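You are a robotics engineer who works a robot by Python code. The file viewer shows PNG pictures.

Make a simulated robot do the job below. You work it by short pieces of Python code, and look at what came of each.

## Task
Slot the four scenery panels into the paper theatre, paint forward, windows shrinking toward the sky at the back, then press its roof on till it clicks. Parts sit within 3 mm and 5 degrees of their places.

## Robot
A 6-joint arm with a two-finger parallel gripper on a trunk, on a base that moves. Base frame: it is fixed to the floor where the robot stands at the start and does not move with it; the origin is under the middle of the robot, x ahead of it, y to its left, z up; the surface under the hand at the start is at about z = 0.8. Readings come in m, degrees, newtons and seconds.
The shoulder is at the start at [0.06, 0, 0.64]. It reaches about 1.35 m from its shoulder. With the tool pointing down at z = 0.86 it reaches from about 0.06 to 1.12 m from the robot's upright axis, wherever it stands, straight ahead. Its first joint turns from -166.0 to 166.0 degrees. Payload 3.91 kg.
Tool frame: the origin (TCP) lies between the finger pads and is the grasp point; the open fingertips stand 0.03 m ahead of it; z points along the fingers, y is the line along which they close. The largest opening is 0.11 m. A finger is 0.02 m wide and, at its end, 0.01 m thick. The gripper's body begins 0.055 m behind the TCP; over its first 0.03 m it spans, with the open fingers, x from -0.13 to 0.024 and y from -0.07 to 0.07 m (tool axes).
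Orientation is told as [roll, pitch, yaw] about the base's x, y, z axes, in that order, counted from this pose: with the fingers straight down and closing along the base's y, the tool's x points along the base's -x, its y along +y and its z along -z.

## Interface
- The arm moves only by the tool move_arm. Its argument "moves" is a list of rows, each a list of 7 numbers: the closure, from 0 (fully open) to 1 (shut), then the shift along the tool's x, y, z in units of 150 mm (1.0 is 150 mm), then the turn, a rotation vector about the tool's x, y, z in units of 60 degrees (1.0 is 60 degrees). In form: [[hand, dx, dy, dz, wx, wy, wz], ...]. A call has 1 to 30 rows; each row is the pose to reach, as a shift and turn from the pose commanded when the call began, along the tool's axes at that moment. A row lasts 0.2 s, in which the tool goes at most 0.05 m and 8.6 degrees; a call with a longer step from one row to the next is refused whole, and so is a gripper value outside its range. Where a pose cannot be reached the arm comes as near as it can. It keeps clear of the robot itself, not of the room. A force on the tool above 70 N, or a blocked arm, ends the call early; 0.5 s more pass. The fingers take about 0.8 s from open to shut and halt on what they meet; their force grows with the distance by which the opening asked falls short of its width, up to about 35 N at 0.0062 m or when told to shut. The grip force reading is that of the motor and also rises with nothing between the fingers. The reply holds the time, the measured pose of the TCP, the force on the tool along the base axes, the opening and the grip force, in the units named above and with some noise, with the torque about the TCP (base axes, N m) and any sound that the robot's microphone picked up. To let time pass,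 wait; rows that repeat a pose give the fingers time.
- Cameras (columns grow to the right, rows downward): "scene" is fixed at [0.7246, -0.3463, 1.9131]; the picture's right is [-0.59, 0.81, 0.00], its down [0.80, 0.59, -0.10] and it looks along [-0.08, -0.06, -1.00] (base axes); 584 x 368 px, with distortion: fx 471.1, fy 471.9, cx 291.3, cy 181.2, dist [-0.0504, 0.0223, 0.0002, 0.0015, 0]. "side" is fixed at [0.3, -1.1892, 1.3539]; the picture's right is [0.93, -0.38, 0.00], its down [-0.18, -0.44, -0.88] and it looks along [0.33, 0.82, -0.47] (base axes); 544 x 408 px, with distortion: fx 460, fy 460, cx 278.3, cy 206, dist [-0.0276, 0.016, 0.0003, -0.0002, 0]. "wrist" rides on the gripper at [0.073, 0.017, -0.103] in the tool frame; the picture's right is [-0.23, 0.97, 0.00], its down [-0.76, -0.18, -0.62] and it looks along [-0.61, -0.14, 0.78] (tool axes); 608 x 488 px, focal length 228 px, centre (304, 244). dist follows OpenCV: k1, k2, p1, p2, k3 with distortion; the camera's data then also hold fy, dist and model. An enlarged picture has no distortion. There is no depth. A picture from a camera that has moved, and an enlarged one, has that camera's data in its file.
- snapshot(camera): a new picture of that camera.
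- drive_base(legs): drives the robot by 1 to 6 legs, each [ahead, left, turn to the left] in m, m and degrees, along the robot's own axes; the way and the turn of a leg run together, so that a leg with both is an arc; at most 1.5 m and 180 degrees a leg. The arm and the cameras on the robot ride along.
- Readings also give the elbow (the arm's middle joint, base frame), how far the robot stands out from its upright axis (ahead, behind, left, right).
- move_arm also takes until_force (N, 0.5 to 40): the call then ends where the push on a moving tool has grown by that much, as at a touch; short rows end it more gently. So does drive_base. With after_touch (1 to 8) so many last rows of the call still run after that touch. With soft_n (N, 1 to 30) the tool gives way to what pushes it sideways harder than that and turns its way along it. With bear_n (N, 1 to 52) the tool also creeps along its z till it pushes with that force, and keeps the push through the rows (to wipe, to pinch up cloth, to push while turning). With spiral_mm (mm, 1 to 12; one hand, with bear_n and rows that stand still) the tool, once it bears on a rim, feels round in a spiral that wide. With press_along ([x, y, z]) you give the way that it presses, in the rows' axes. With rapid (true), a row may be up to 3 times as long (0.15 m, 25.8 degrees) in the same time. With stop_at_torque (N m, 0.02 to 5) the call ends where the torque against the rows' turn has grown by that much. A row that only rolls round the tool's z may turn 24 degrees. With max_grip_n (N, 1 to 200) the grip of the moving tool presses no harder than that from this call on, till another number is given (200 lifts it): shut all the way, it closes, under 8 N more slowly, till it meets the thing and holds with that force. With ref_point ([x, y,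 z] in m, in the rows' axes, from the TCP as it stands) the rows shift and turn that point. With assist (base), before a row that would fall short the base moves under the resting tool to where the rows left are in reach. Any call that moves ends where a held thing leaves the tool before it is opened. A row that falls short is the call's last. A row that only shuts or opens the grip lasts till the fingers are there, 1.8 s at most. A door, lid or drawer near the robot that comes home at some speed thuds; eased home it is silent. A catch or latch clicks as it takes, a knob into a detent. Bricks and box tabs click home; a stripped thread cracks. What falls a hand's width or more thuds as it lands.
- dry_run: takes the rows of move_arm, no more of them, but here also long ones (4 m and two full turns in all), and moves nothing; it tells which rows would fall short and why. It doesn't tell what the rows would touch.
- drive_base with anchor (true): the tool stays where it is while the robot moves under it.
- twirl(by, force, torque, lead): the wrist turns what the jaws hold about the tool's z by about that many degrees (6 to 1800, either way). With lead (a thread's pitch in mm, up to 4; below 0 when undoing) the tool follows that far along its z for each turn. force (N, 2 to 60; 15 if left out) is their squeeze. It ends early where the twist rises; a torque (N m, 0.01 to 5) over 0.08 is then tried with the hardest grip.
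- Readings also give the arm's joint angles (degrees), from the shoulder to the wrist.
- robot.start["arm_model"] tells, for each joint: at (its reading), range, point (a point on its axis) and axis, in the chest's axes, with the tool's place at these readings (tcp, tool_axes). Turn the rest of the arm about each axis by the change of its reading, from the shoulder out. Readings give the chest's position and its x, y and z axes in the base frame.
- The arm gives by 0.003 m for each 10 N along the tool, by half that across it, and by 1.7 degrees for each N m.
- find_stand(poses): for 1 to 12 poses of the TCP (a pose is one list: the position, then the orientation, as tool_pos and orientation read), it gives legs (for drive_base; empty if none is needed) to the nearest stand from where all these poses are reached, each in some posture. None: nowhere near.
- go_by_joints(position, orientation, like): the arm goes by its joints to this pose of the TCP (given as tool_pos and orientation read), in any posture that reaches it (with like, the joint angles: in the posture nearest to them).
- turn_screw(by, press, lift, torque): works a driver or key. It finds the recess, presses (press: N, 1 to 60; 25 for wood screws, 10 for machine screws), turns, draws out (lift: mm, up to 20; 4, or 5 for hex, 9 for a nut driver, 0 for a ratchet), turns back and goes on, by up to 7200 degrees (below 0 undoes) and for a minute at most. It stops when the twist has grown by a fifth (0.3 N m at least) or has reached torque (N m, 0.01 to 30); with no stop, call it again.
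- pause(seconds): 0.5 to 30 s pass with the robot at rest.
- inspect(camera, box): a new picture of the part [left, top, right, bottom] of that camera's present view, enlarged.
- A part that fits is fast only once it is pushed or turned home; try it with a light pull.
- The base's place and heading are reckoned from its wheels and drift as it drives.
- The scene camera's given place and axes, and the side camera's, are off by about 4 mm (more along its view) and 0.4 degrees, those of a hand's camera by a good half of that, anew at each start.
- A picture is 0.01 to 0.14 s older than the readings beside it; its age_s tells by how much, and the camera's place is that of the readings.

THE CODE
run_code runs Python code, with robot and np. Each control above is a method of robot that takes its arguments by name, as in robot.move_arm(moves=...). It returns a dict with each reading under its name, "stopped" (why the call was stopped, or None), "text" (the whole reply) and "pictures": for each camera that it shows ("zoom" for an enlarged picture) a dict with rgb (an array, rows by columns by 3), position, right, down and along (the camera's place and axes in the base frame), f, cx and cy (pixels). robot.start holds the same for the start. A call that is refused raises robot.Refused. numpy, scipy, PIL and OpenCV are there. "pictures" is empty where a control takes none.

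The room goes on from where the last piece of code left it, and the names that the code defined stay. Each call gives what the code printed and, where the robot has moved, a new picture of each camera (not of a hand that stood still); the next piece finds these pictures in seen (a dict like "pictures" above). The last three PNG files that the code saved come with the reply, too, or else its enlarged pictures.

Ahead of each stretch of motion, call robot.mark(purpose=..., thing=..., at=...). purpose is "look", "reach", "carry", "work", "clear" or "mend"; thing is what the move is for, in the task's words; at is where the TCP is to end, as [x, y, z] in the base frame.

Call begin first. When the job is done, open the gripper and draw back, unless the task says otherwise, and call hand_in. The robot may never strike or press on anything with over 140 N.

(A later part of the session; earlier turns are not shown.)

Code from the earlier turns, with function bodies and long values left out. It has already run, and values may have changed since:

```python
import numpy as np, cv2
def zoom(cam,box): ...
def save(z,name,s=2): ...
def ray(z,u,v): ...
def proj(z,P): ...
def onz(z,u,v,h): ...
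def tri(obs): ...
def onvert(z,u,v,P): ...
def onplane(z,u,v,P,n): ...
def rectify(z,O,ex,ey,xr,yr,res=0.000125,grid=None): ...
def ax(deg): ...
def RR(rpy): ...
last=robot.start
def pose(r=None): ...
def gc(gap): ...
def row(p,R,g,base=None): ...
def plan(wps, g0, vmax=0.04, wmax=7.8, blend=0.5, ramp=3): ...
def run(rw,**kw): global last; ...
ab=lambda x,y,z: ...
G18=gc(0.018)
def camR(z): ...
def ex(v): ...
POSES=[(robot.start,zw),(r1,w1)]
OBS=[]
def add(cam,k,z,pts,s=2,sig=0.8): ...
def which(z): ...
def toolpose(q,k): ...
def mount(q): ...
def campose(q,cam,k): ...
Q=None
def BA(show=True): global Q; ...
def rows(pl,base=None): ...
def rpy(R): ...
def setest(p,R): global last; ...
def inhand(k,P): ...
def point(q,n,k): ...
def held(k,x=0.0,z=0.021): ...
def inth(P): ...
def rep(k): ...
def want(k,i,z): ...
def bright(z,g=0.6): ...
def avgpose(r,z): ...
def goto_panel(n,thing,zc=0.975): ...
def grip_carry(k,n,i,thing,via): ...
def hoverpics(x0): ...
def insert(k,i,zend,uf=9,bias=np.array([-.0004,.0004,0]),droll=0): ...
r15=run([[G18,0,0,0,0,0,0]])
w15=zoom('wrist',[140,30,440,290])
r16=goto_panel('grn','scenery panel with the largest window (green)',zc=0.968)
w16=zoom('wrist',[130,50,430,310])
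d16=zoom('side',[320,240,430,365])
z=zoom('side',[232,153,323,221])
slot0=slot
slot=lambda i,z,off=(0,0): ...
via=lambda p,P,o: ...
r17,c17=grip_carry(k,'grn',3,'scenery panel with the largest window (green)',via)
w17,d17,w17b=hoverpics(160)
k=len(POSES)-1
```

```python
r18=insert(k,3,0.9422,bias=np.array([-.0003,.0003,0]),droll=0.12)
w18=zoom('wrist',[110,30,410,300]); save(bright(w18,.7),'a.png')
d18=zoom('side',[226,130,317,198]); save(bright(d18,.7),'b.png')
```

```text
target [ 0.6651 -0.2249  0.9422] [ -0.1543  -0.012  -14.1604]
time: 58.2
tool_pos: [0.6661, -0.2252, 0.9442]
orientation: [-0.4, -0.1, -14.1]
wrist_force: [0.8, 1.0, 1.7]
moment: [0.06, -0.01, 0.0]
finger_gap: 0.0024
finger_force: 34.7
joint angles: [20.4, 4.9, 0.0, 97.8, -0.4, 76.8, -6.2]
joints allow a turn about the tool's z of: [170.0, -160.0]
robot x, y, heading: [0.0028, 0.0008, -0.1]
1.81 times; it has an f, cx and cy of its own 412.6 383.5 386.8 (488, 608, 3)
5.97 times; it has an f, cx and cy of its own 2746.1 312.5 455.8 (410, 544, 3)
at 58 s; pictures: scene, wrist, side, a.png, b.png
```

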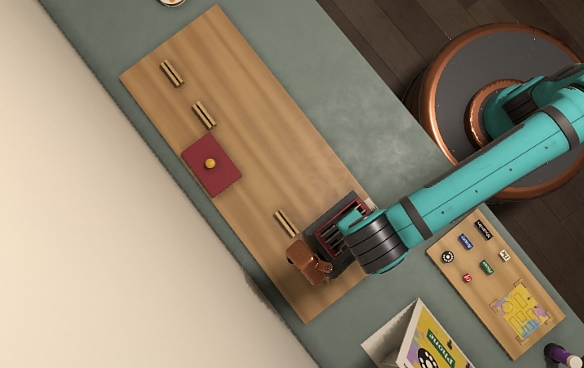

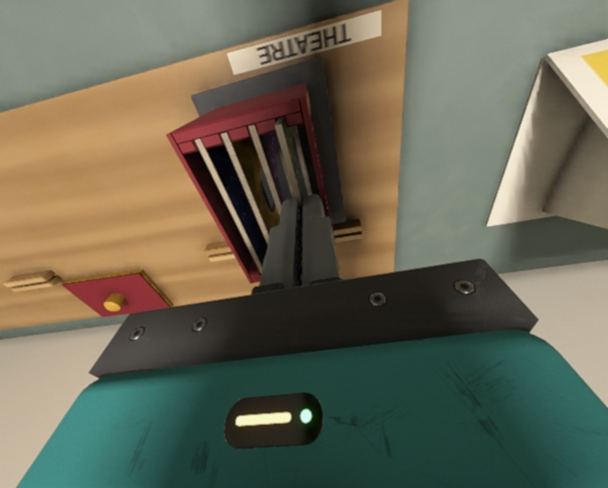

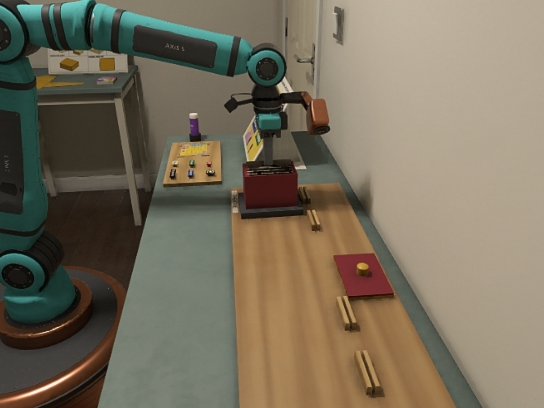

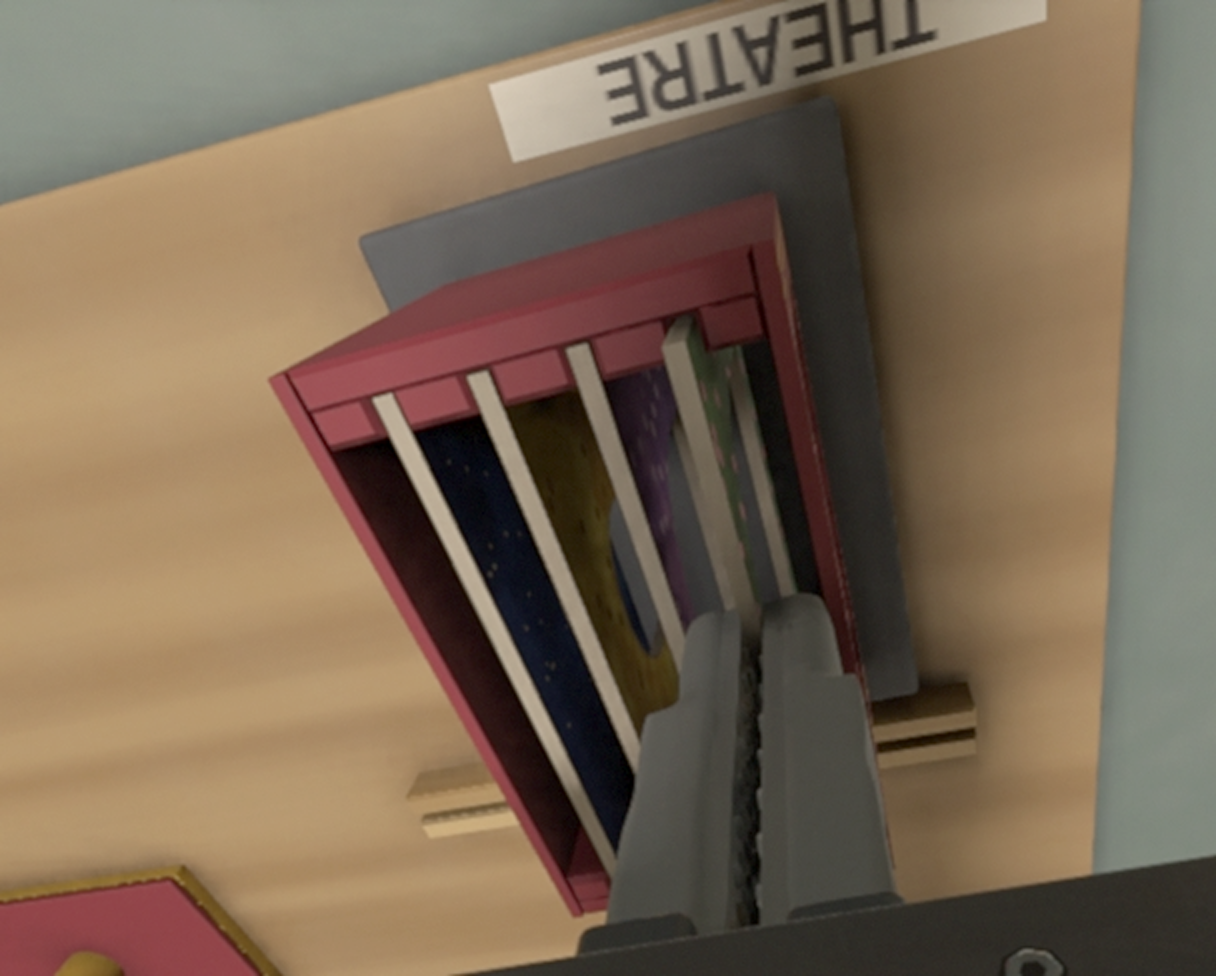

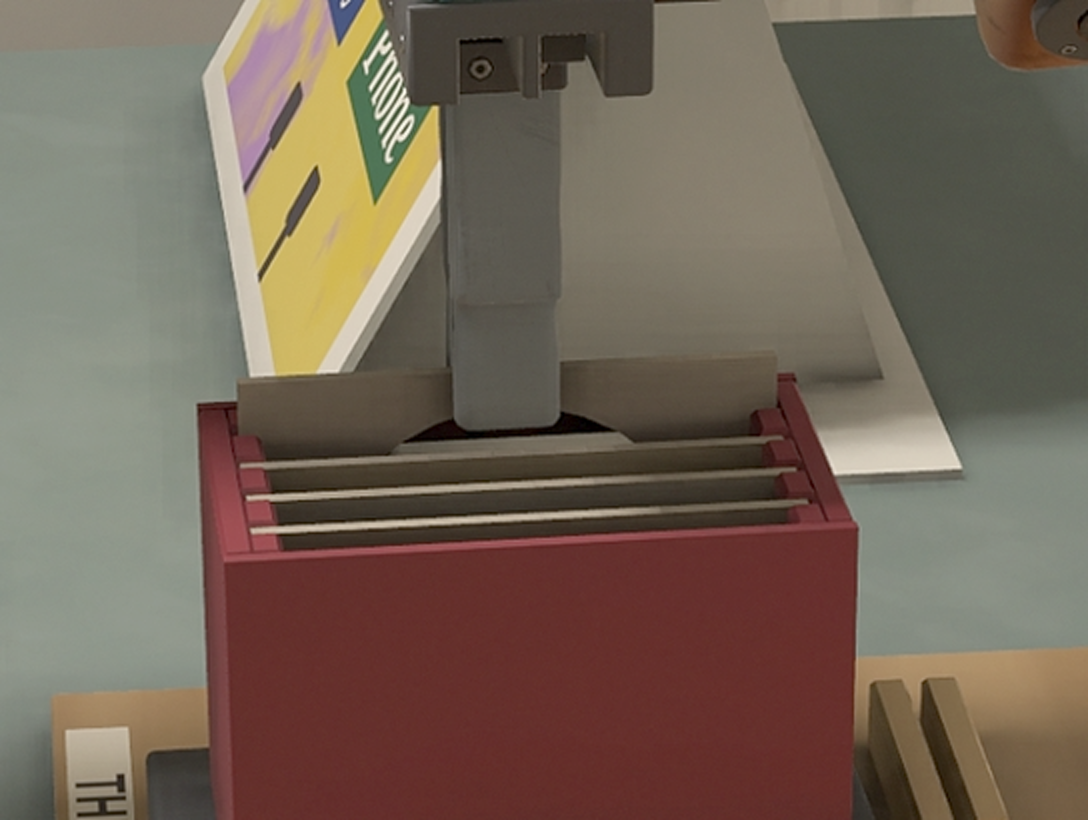

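```python
robot.mark(purpose='clear',thing='scenery panel with the largest window (green)',at=[0.665,-0.225,0.943])
r19=run([[G18,0,0,0,0,0,0]])
w19=zoom('wrist',[110,30,410,300]); save(bright(w19,.7),'a.png')
d19=zoom('side',[226,130,317,198]); save(bright(d19,.7),'b.png')
d_rf=zoom('side',[318,240,409,308]); save(bright(d_rf,.7),'c.png')
print(Q['rf'],np.degrees(Q['rf'][3]),Q['knob'],Q['zb'],Q['th'])
```

```text
time: 58.8
tool_pos: [0.6664, -0.2255, 0.9437]
orientation: [-0.4, 0.0, -14.1]
wrist_force: [0.4, -0.5, -0.2]
mean force: [0.17, 0.7, 0.14]
moment: [0.04, 0.0, 0.0]
finger_gap: 0.0182
finger_force: 0.0
joint angles: [20.4, 5.0, 0.0, 97.8, -0.3, 76.9, -6.2]
joints allow a turn about the tool's z of: [170.0, -160.0]
robot x, y, heading: [0.0028, 0.0008, -0.1]
1.81 times; it has an f, cx and cy of its own 412.6 383.5 386.8 (488, 608, 3)
5.97 times; it has an f, cx and cy of its own 2746.1 312.5 455.8 (410, 544, 3)
5.95 times; it has an f, cx and cy of its own 2736.1 -236.2 -200.7 (410, 544, 3)
[ 0.7219 -0.5845  0.8171 -0.2872  0.0423  0.0654] -16.454783230741086 [ 0.7219 -0.5848  0.8337] [0.8069] [ 0.6606 -0.2484  0.9105 -0.2484  0.0619  0.0389  0.0854]
at 59 s; pictures: scene, wrist, side, a.png, b.png, c.png
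```

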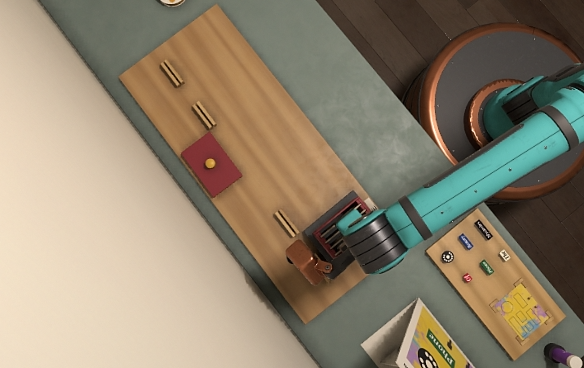

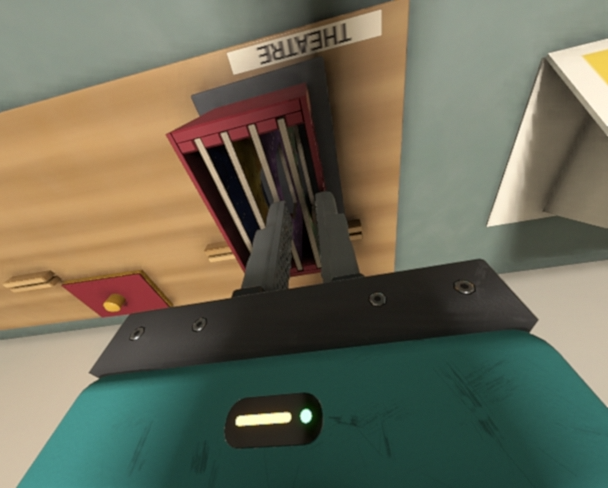

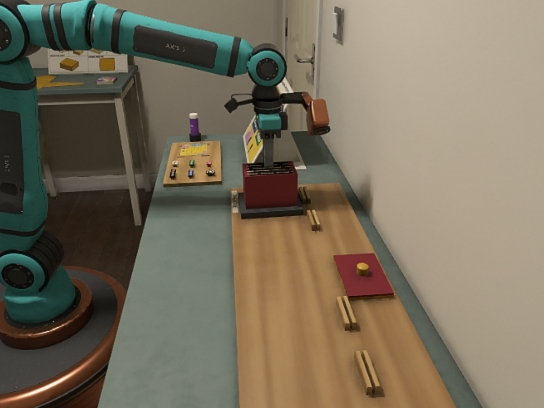

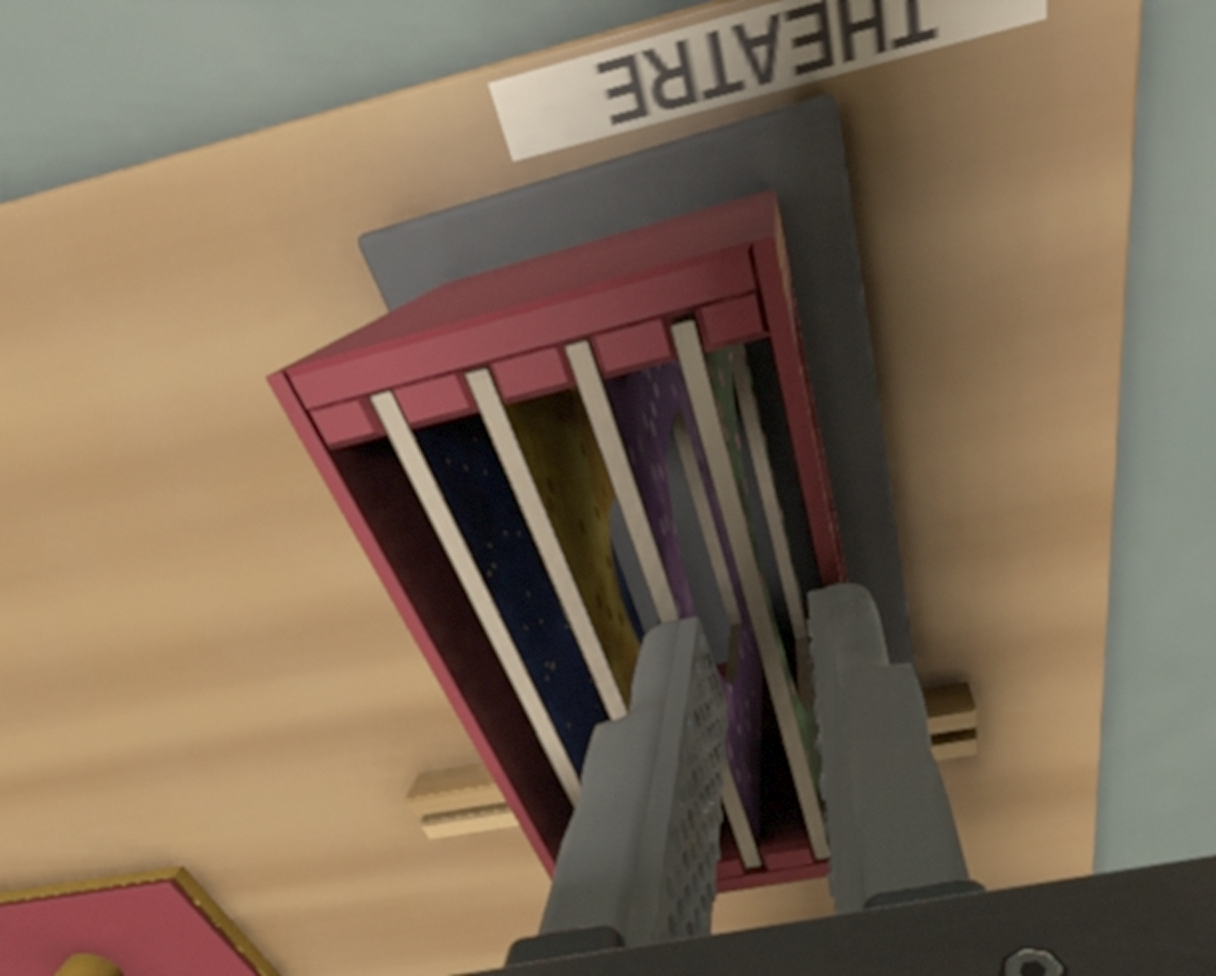

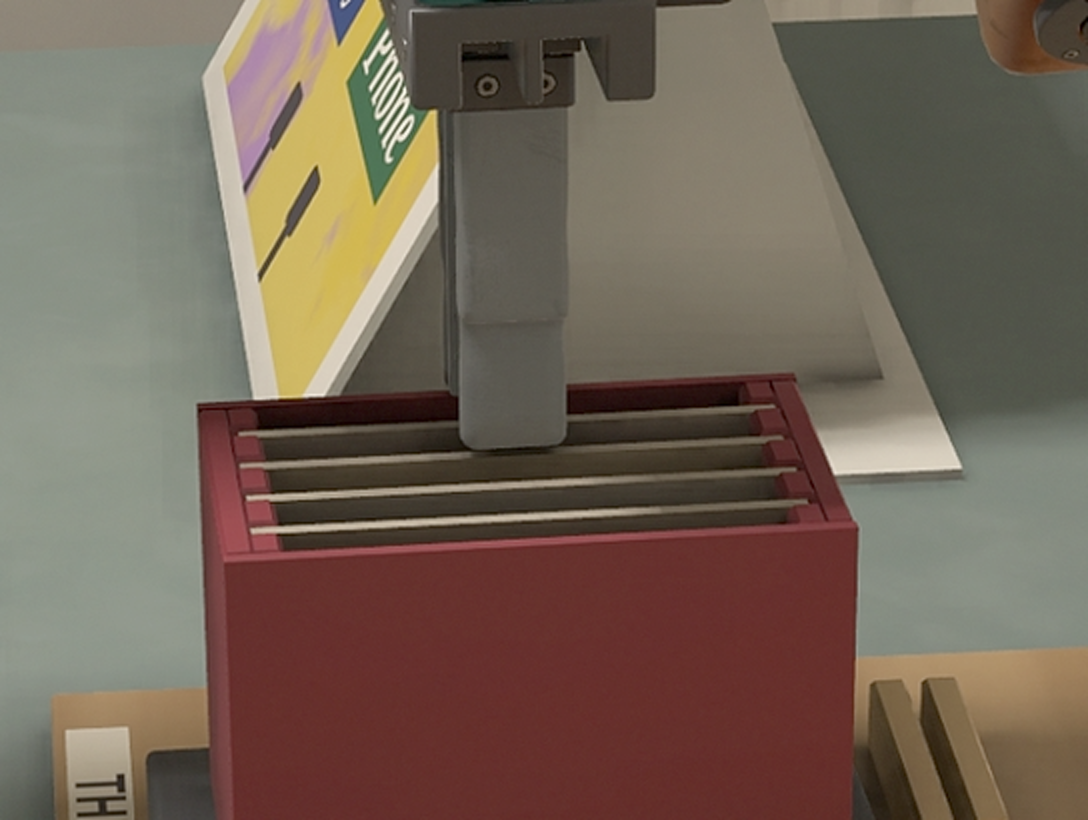

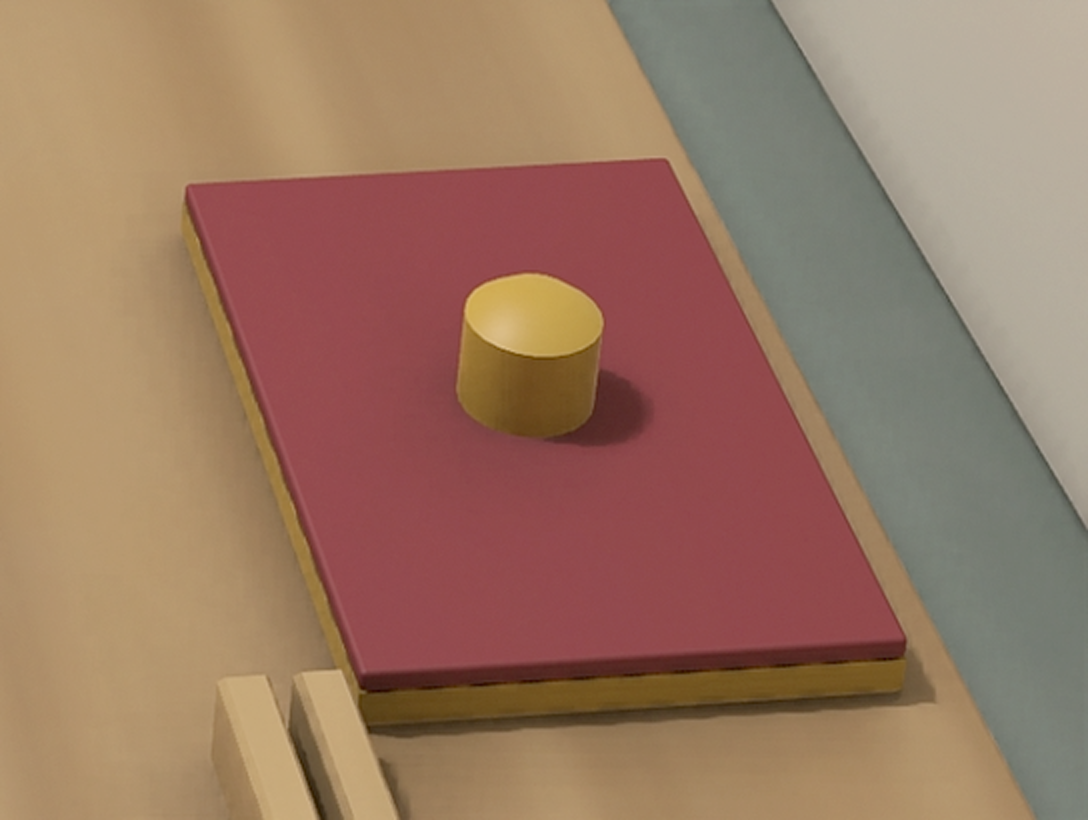

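```python
setest(*avgpose(r19,w19)); p=np.array(last['tool_pos'])
G40=gc(0.042); tg=np.r_[Q['rf'][:2],0.8492]; o=[0,0,90+np.degrees(Q['rf'][3])]
robot.mark(purpose='reach',thing='roof',at=[float(x) for x in tg])
pl=plan([(np.r_[p[:2],0.985],last['orientation'],G18),(np.r_[tg[:2],0.912],o,G40),(tg,o,G40)],G18,vmax=0.045,blend=0.6)
print(np.array([np.r_[q[0],q[1][2]] for q in pl]))
r20=run(rows(pl))
w20=zoom('wrist',[140,40,460,300]); save(bright(w20,.7),'a.png')
d20=zoom('side',[315,205,415,305]); save(bright(d20,.7),'b.png')
z20=zoom('scene',[296,193,406,264]); save(z20,'c.png')
```

```text
[[  0.6664  -0.2254   0.9529 -14.0635]
 [  0.667   -0.2294   0.9771 -13.071 ]
 [  0.6713  -0.2575   0.9785  -6.2157]
 [  0.6762  -0.2889   0.9721   1.4344]
 [  0.681   -0.3202   0.9657   9.0844]
 [  0.6859  -0.3516   0.9593  16.7345]
 [  0.6907  -0.383    0.953   24.3846]
 [  0.6956  -0.4143   0.9466  32.0347]
 [  0.7004  -0.4457   0.9402  39.6847]
 [  0.7053  -0.477    0.9338  47.3348]
 [  0.7101  -0.5084   0.9275  54.9849]
 [  0.7149  -0.5397   0.9211  62.6349]
 [  0.7198  -0.5711   0.9115  70.285 ]
 [  0.7218  -0.5844   0.8786  73.5211]
 [  0.7219  -0.5845   0.8566  73.5452]
 [  0.7219  -0.5845   0.8492  73.5452]]
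time: 62.5
tool_pos: [0.7203, -0.5847, 0.8507]
orientation: [0.1, 0.1, 73.5]
wrist_force: [-1.0, -0.5, -0.4]
moment: [-0.04, -0.01, 0.0]
finger_gap: 0.0424
finger_force: 0.0
joint angles: [41.6, 29.5, 0.0, 72.8, -0.1, 77.3, -115.1]
joints allow a turn about the tool's z of: [280.0, -50.0]
robot x, y, heading: [0.0028, 0.0008, -0.1]
1.88 times; it has an f, cx and cy of its own 428.4 311.5 382.9 (488, 608, 3)
4.08 times; it has an f, cx and cy of its own 1878.6 -83.1 4.0 (410, 544, 3)
5.23 times; it has an f, cx and cy of its own 2463.2 -21.3 -61.5 (372, 584, 3)
at 63 s; pictures: scene, wrist, side, a.png, b.png, c.png
```

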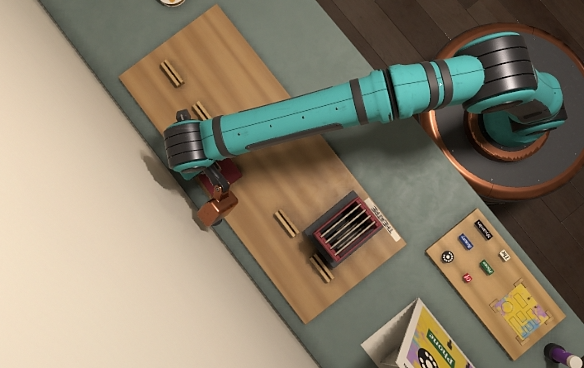

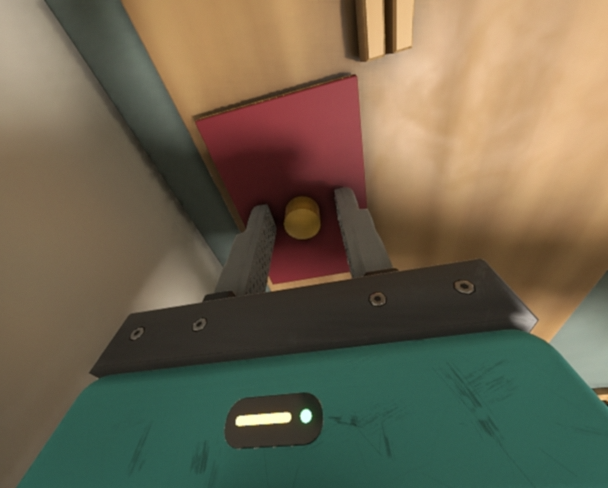

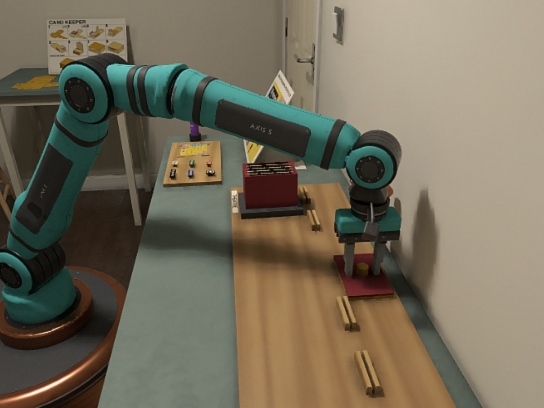

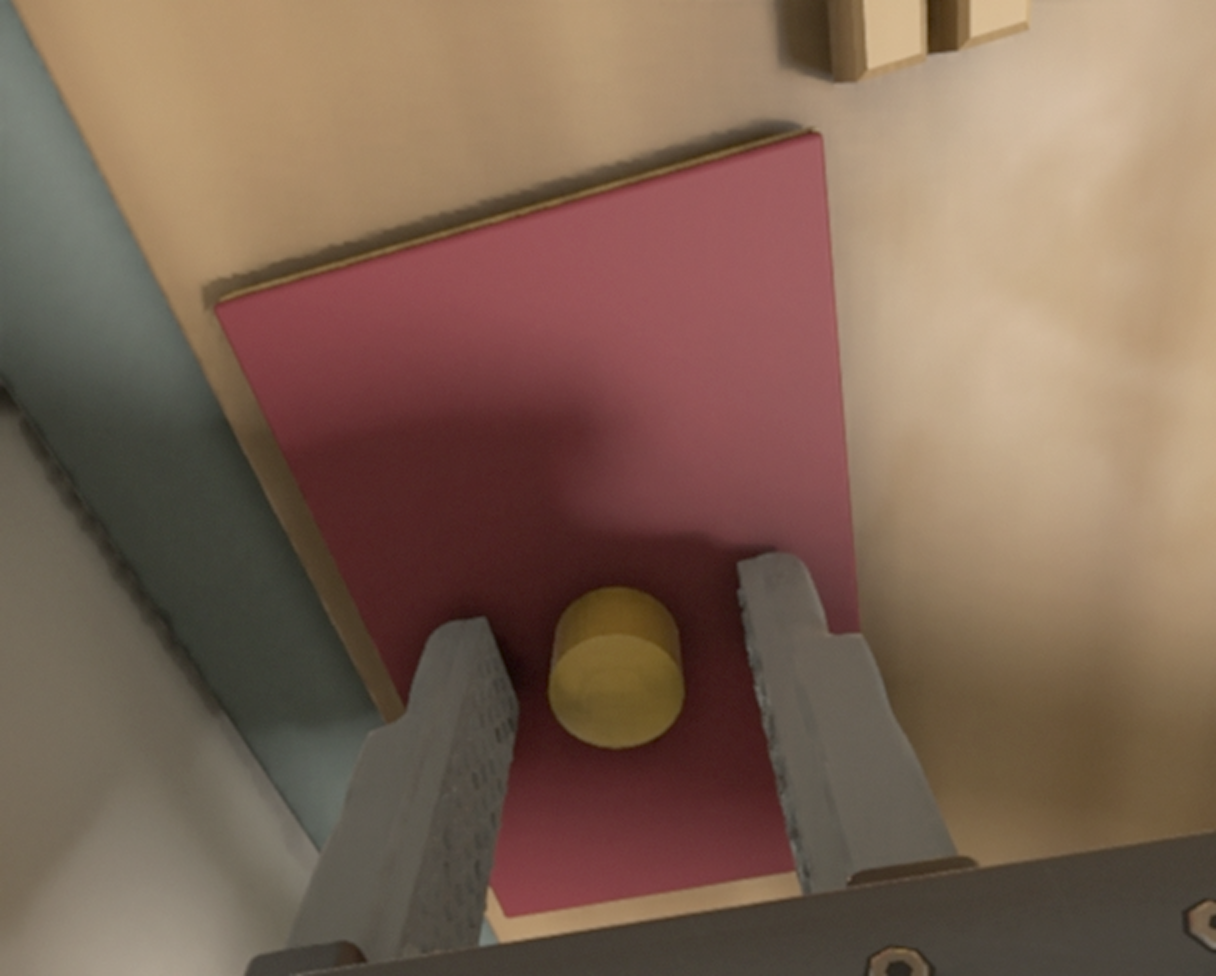

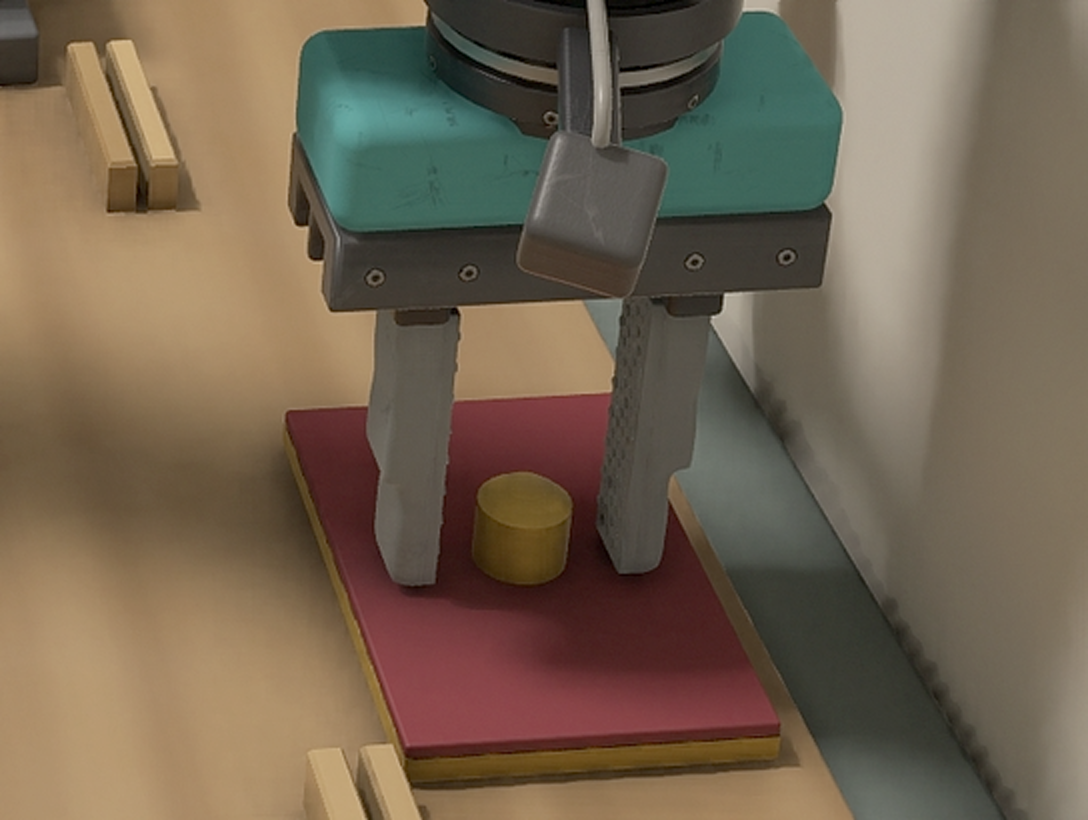

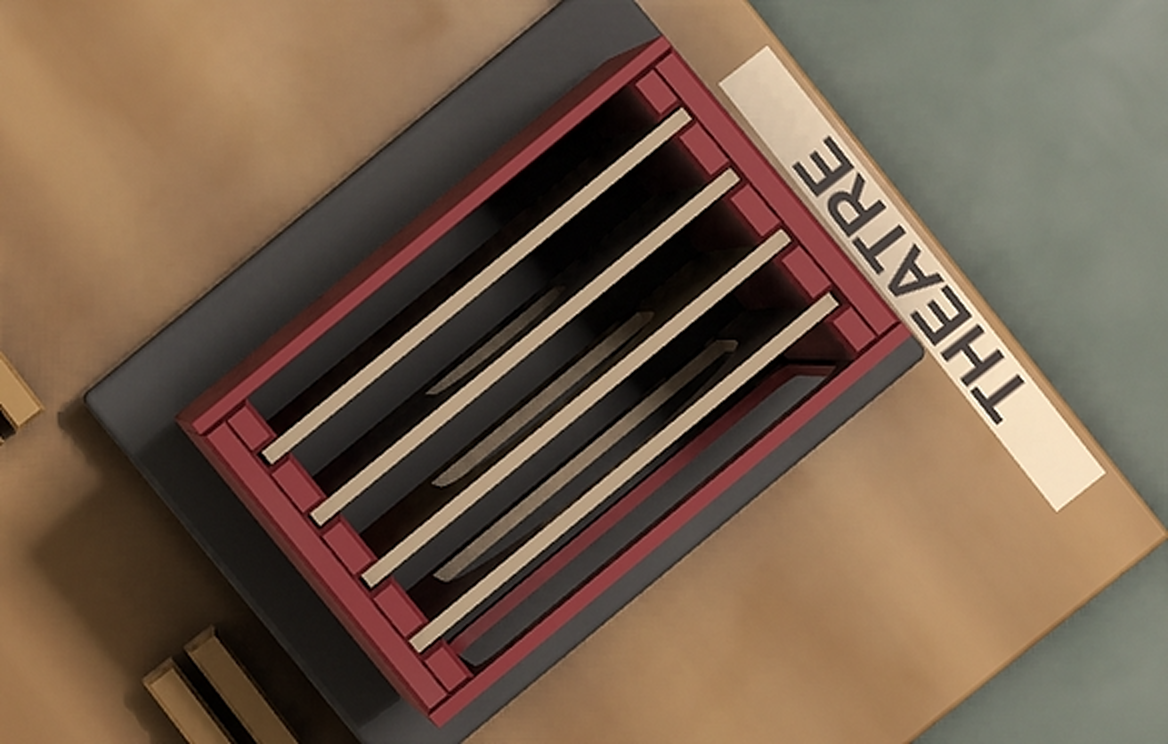

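```python
POSES.append((r20,w20)); k=len(POSES)-1
add('wrist',k,w20,{'rf_fb':(214,308),'rf_nb':(823,134),'rf_ff':(507,917),'f+n':(738,563),'f-n':(485,617)})
add('side',k,d20,{'s+2':(374,277),'s+1':(468,272),'s-1':(694,261),'s-2':(786,257),'f+n':(434,584),'f-n':(617,574)})
add('side',k,d_rf,{'rf_nf':(186,185),'rf_ff':(668,158),'rf_fb':(906,639),'rf_nb':(362,673)},sig=1)
BA(False)
for n in ['rf_nb','rf_fb','rf_nf','rf_ff','knob']: print(n,inhand(k,point(Q,n,k))*1000)
print(toolpose(Q,k)[0],rpy(toolpose(Q,k)[1]),Q['rf'],inhand(k,Q['rf'][:3]))
```

```text
rms 0.5186599563695204
  out ('wrist', 0, 'nf') [-2.3197  0.2898]
  out ('side', 0, 'yel_lo') [0.6145 1.8447]
  out ('wrist', 0, 'lab_fb') [ 2.036  -0.5301]
  out ('wrist', 2, 'blue_lo_b') [-0.4843 -2.1524]
  out ('wrist', 8, 'nf_b') [-1.9902 -0.0075]
rf_nb [63.1508 40.9625 33.0001]
rf_fb [ 63.1517 -43.6152  32.9126]
rf_nf [-67.4158  40.9613  32.7486]
rf_ff [-67.4149 -43.6164  32.6611]
knob [-1.7687 -1.4228 16.2708]
[ 0.72   -0.586   0.8501] [ 0.0593  0.1103 73.5414] [ 0.7219 -0.5843  0.8173 -0.2873  0.0423  0.0653] [-0.0021 -0.0013  0.0328]
at 63 s; pictures: none, as the robot has not moved
```

```python
p,R=toolpose(Q,k); d=np.array([-.0019,-.0012,.0014])
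r21=run([[gc(0.032),*(d/0.15),0,0,0],[1,*(d/0.15),0,0,0]])
w21=zoom('wrist',[140,40,460,300]); save(bright(w21,.7),'a.png')
setest(p+R@d,R); p=p+R@d
yw=np.degrees(Q['th'][3]); P=np.r_[Q['th'][:2]+[-.0005,-.0015],0.9585]; o=[0,0,yw]
pl=plan([(np.r_[p[:2],0.92],list(last['orientation']),1),(np.r_[p[:2]*0.5+P[:2]*0.5,0.985],[0,0,28],1),(np.r_[P[:2],0.985],o,1),(P,o,1)],1,vmax=0.04,blend=0.5)
print(np.array([np.r_[q[0],q[1][2]] for q in pl]))
if r21['finger_force']>25 and 0.017<r21['finger_gap']<0.025:
    robot.mark(purpose='carry',thing='roof',at=[0.6606,-0.2484,0.952])
    r22=run(rows(pl))
    w22=zoom('wrist',[130,0,490,300]); save(bright(w22,.7),'b.png')
    d22=zoom('side',[226,135,317,203]); save(bright(d22,.7),'c.png')
```

```text
time: 63.2
tool_pos: [0.7211, -0.5853, 0.8512]
orientation: [0.1, 0.1, 73.5]
wrist_force: [0.4, -2.1, 2.1]
moment: [0.14, 0.04, 0.02]
finger_gap: 0.0209
finger_force: 34.7
joint angles: [41.5, 29.6, 0.0, 72.9, -0.1, 77.3, -114.9]
joints allow a turn about the tool's z of: [280.0, -50.0]
robot x, y, heading: [0.0028, 0.0008, -0.1]
1.88 times; it has an f, cx and cy of its own 428.4 311.5 382.9 (488, 608, 3)
[[  0.7217  -0.5845   0.8574  73.5414]
 [  0.7217  -0.5845   0.8785  73.5414]
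 [  0.7208  -0.5793   0.9113  72.1196]
 [  0.7162  -0.5544   0.9317  65.3563]
 [  0.7113  -0.5277   0.9421  58.0862]
 [  0.7063  -0.501    0.9524  50.8162]
 [  0.7014  -0.4742   0.9623  43.5461]
 [  0.6964  -0.447    0.9704  36.2761]
 [  0.6913  -0.4195   0.9767  29.006 ]
 [  0.6862  -0.3916   0.9813  21.7359]
 [  0.681   -0.3634   0.984   14.4658]
 [  0.6757  -0.3348   0.985    7.1958]
 [  0.6704  -0.306    0.985   -0.0743]
 [  0.6651  -0.2772   0.985   -7.3444]
 [  0.6607  -0.2532   0.9825 -13.3956]
 [  0.66    -0.2499   0.9647 -14.2331]
 [  0.66    -0.2499   0.9585 -14.2331]]
time: 67.1
tool_pos: [0.6611, -0.2491, 0.9587]
orientation: [0.4, 0.0, -14.3]
wrist_force: [-0.4, -0.1, 0.1]
moment: [-0.04, -0.02, -0.04]
finger_gap: 0.0209
finger_force: 34.8
joint angles: [22.7, 5.4, 0.0, 95.7, 0.3, 78.8, -8.5]
joints allow a turn about the tool's z of: [180.0, -160.0]
robot x, y, heading: [0.0028, 0.0008, -0.1]
1.63 times; it has an f, cx and cy of its own 371.3 294.2 396.9 (488, 608, 3)
5.97 times; it has an f, cx and cy of its own 2746.1 312.5 425.7 (410, 544, 3)
at 67 s; pictures: scene, wrist, side, a.png, b.png, c.png
```

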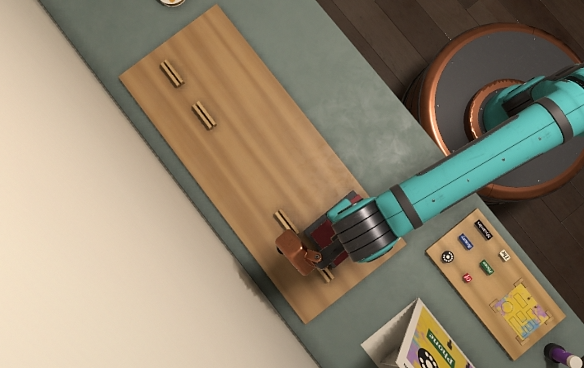

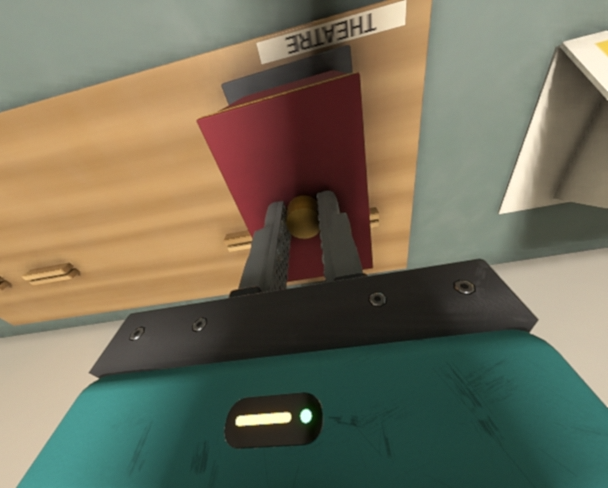

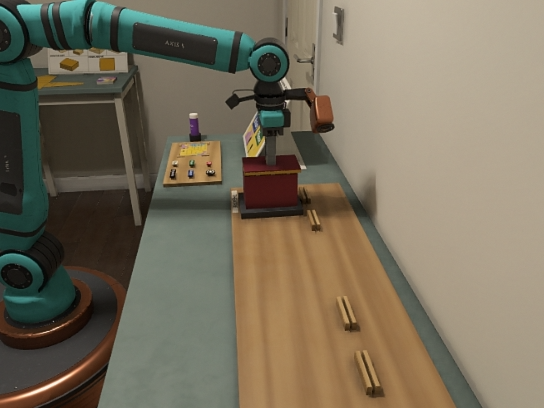

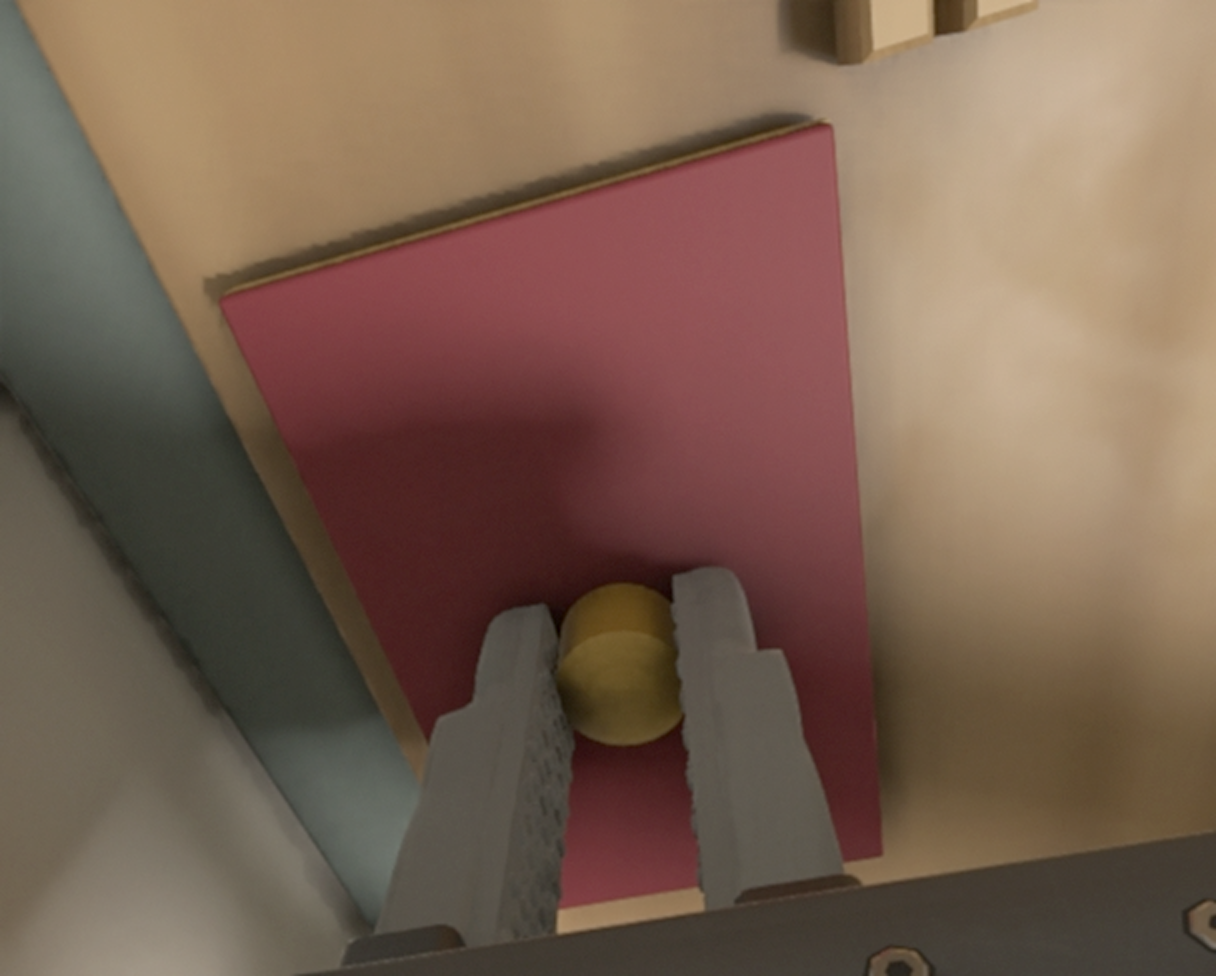

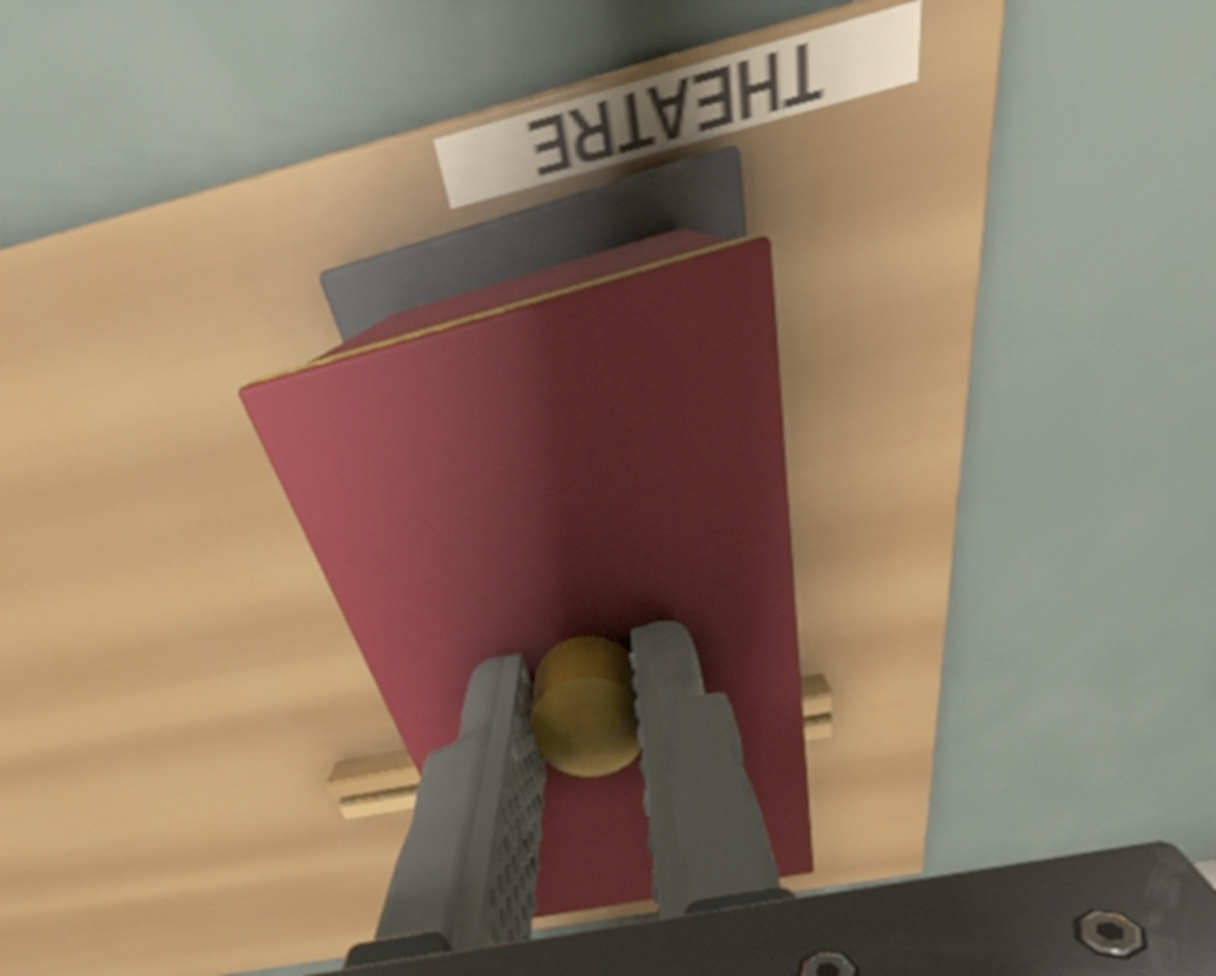

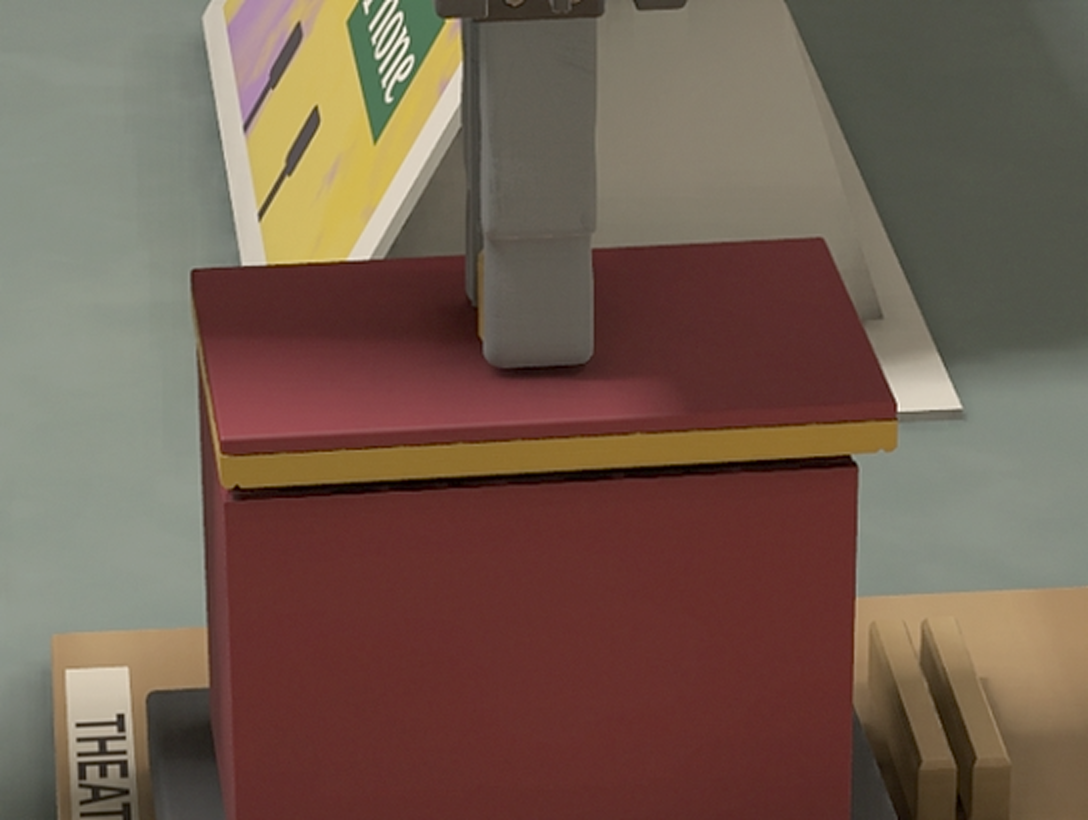

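```python
w22b=zoom('wrist',[185,20,385,180]); save(bright(w22b,.7),'a.png')
w22c=zoom('wrist',[280,195,420,300]); save(bright(w22c,.7),'b.png')
z22=zoom('scene',[290,185,400,275]); save(bright(z22,.7),'c.png')
```

```text
3.04 times; it has an f, cx and cy of its own 693.9 361.8 681.8 (488, 608, 3)
4.34 times; it has an f, cx and cy of its own 991.3 104.2 228.8 (488, 608, 3)
4.13 times; it has an f, cx and cy of its own 1945.2 69.5 -15.8 (372, 584, 3)
at 67 s; pictures: a.png, b.png, c.png
```

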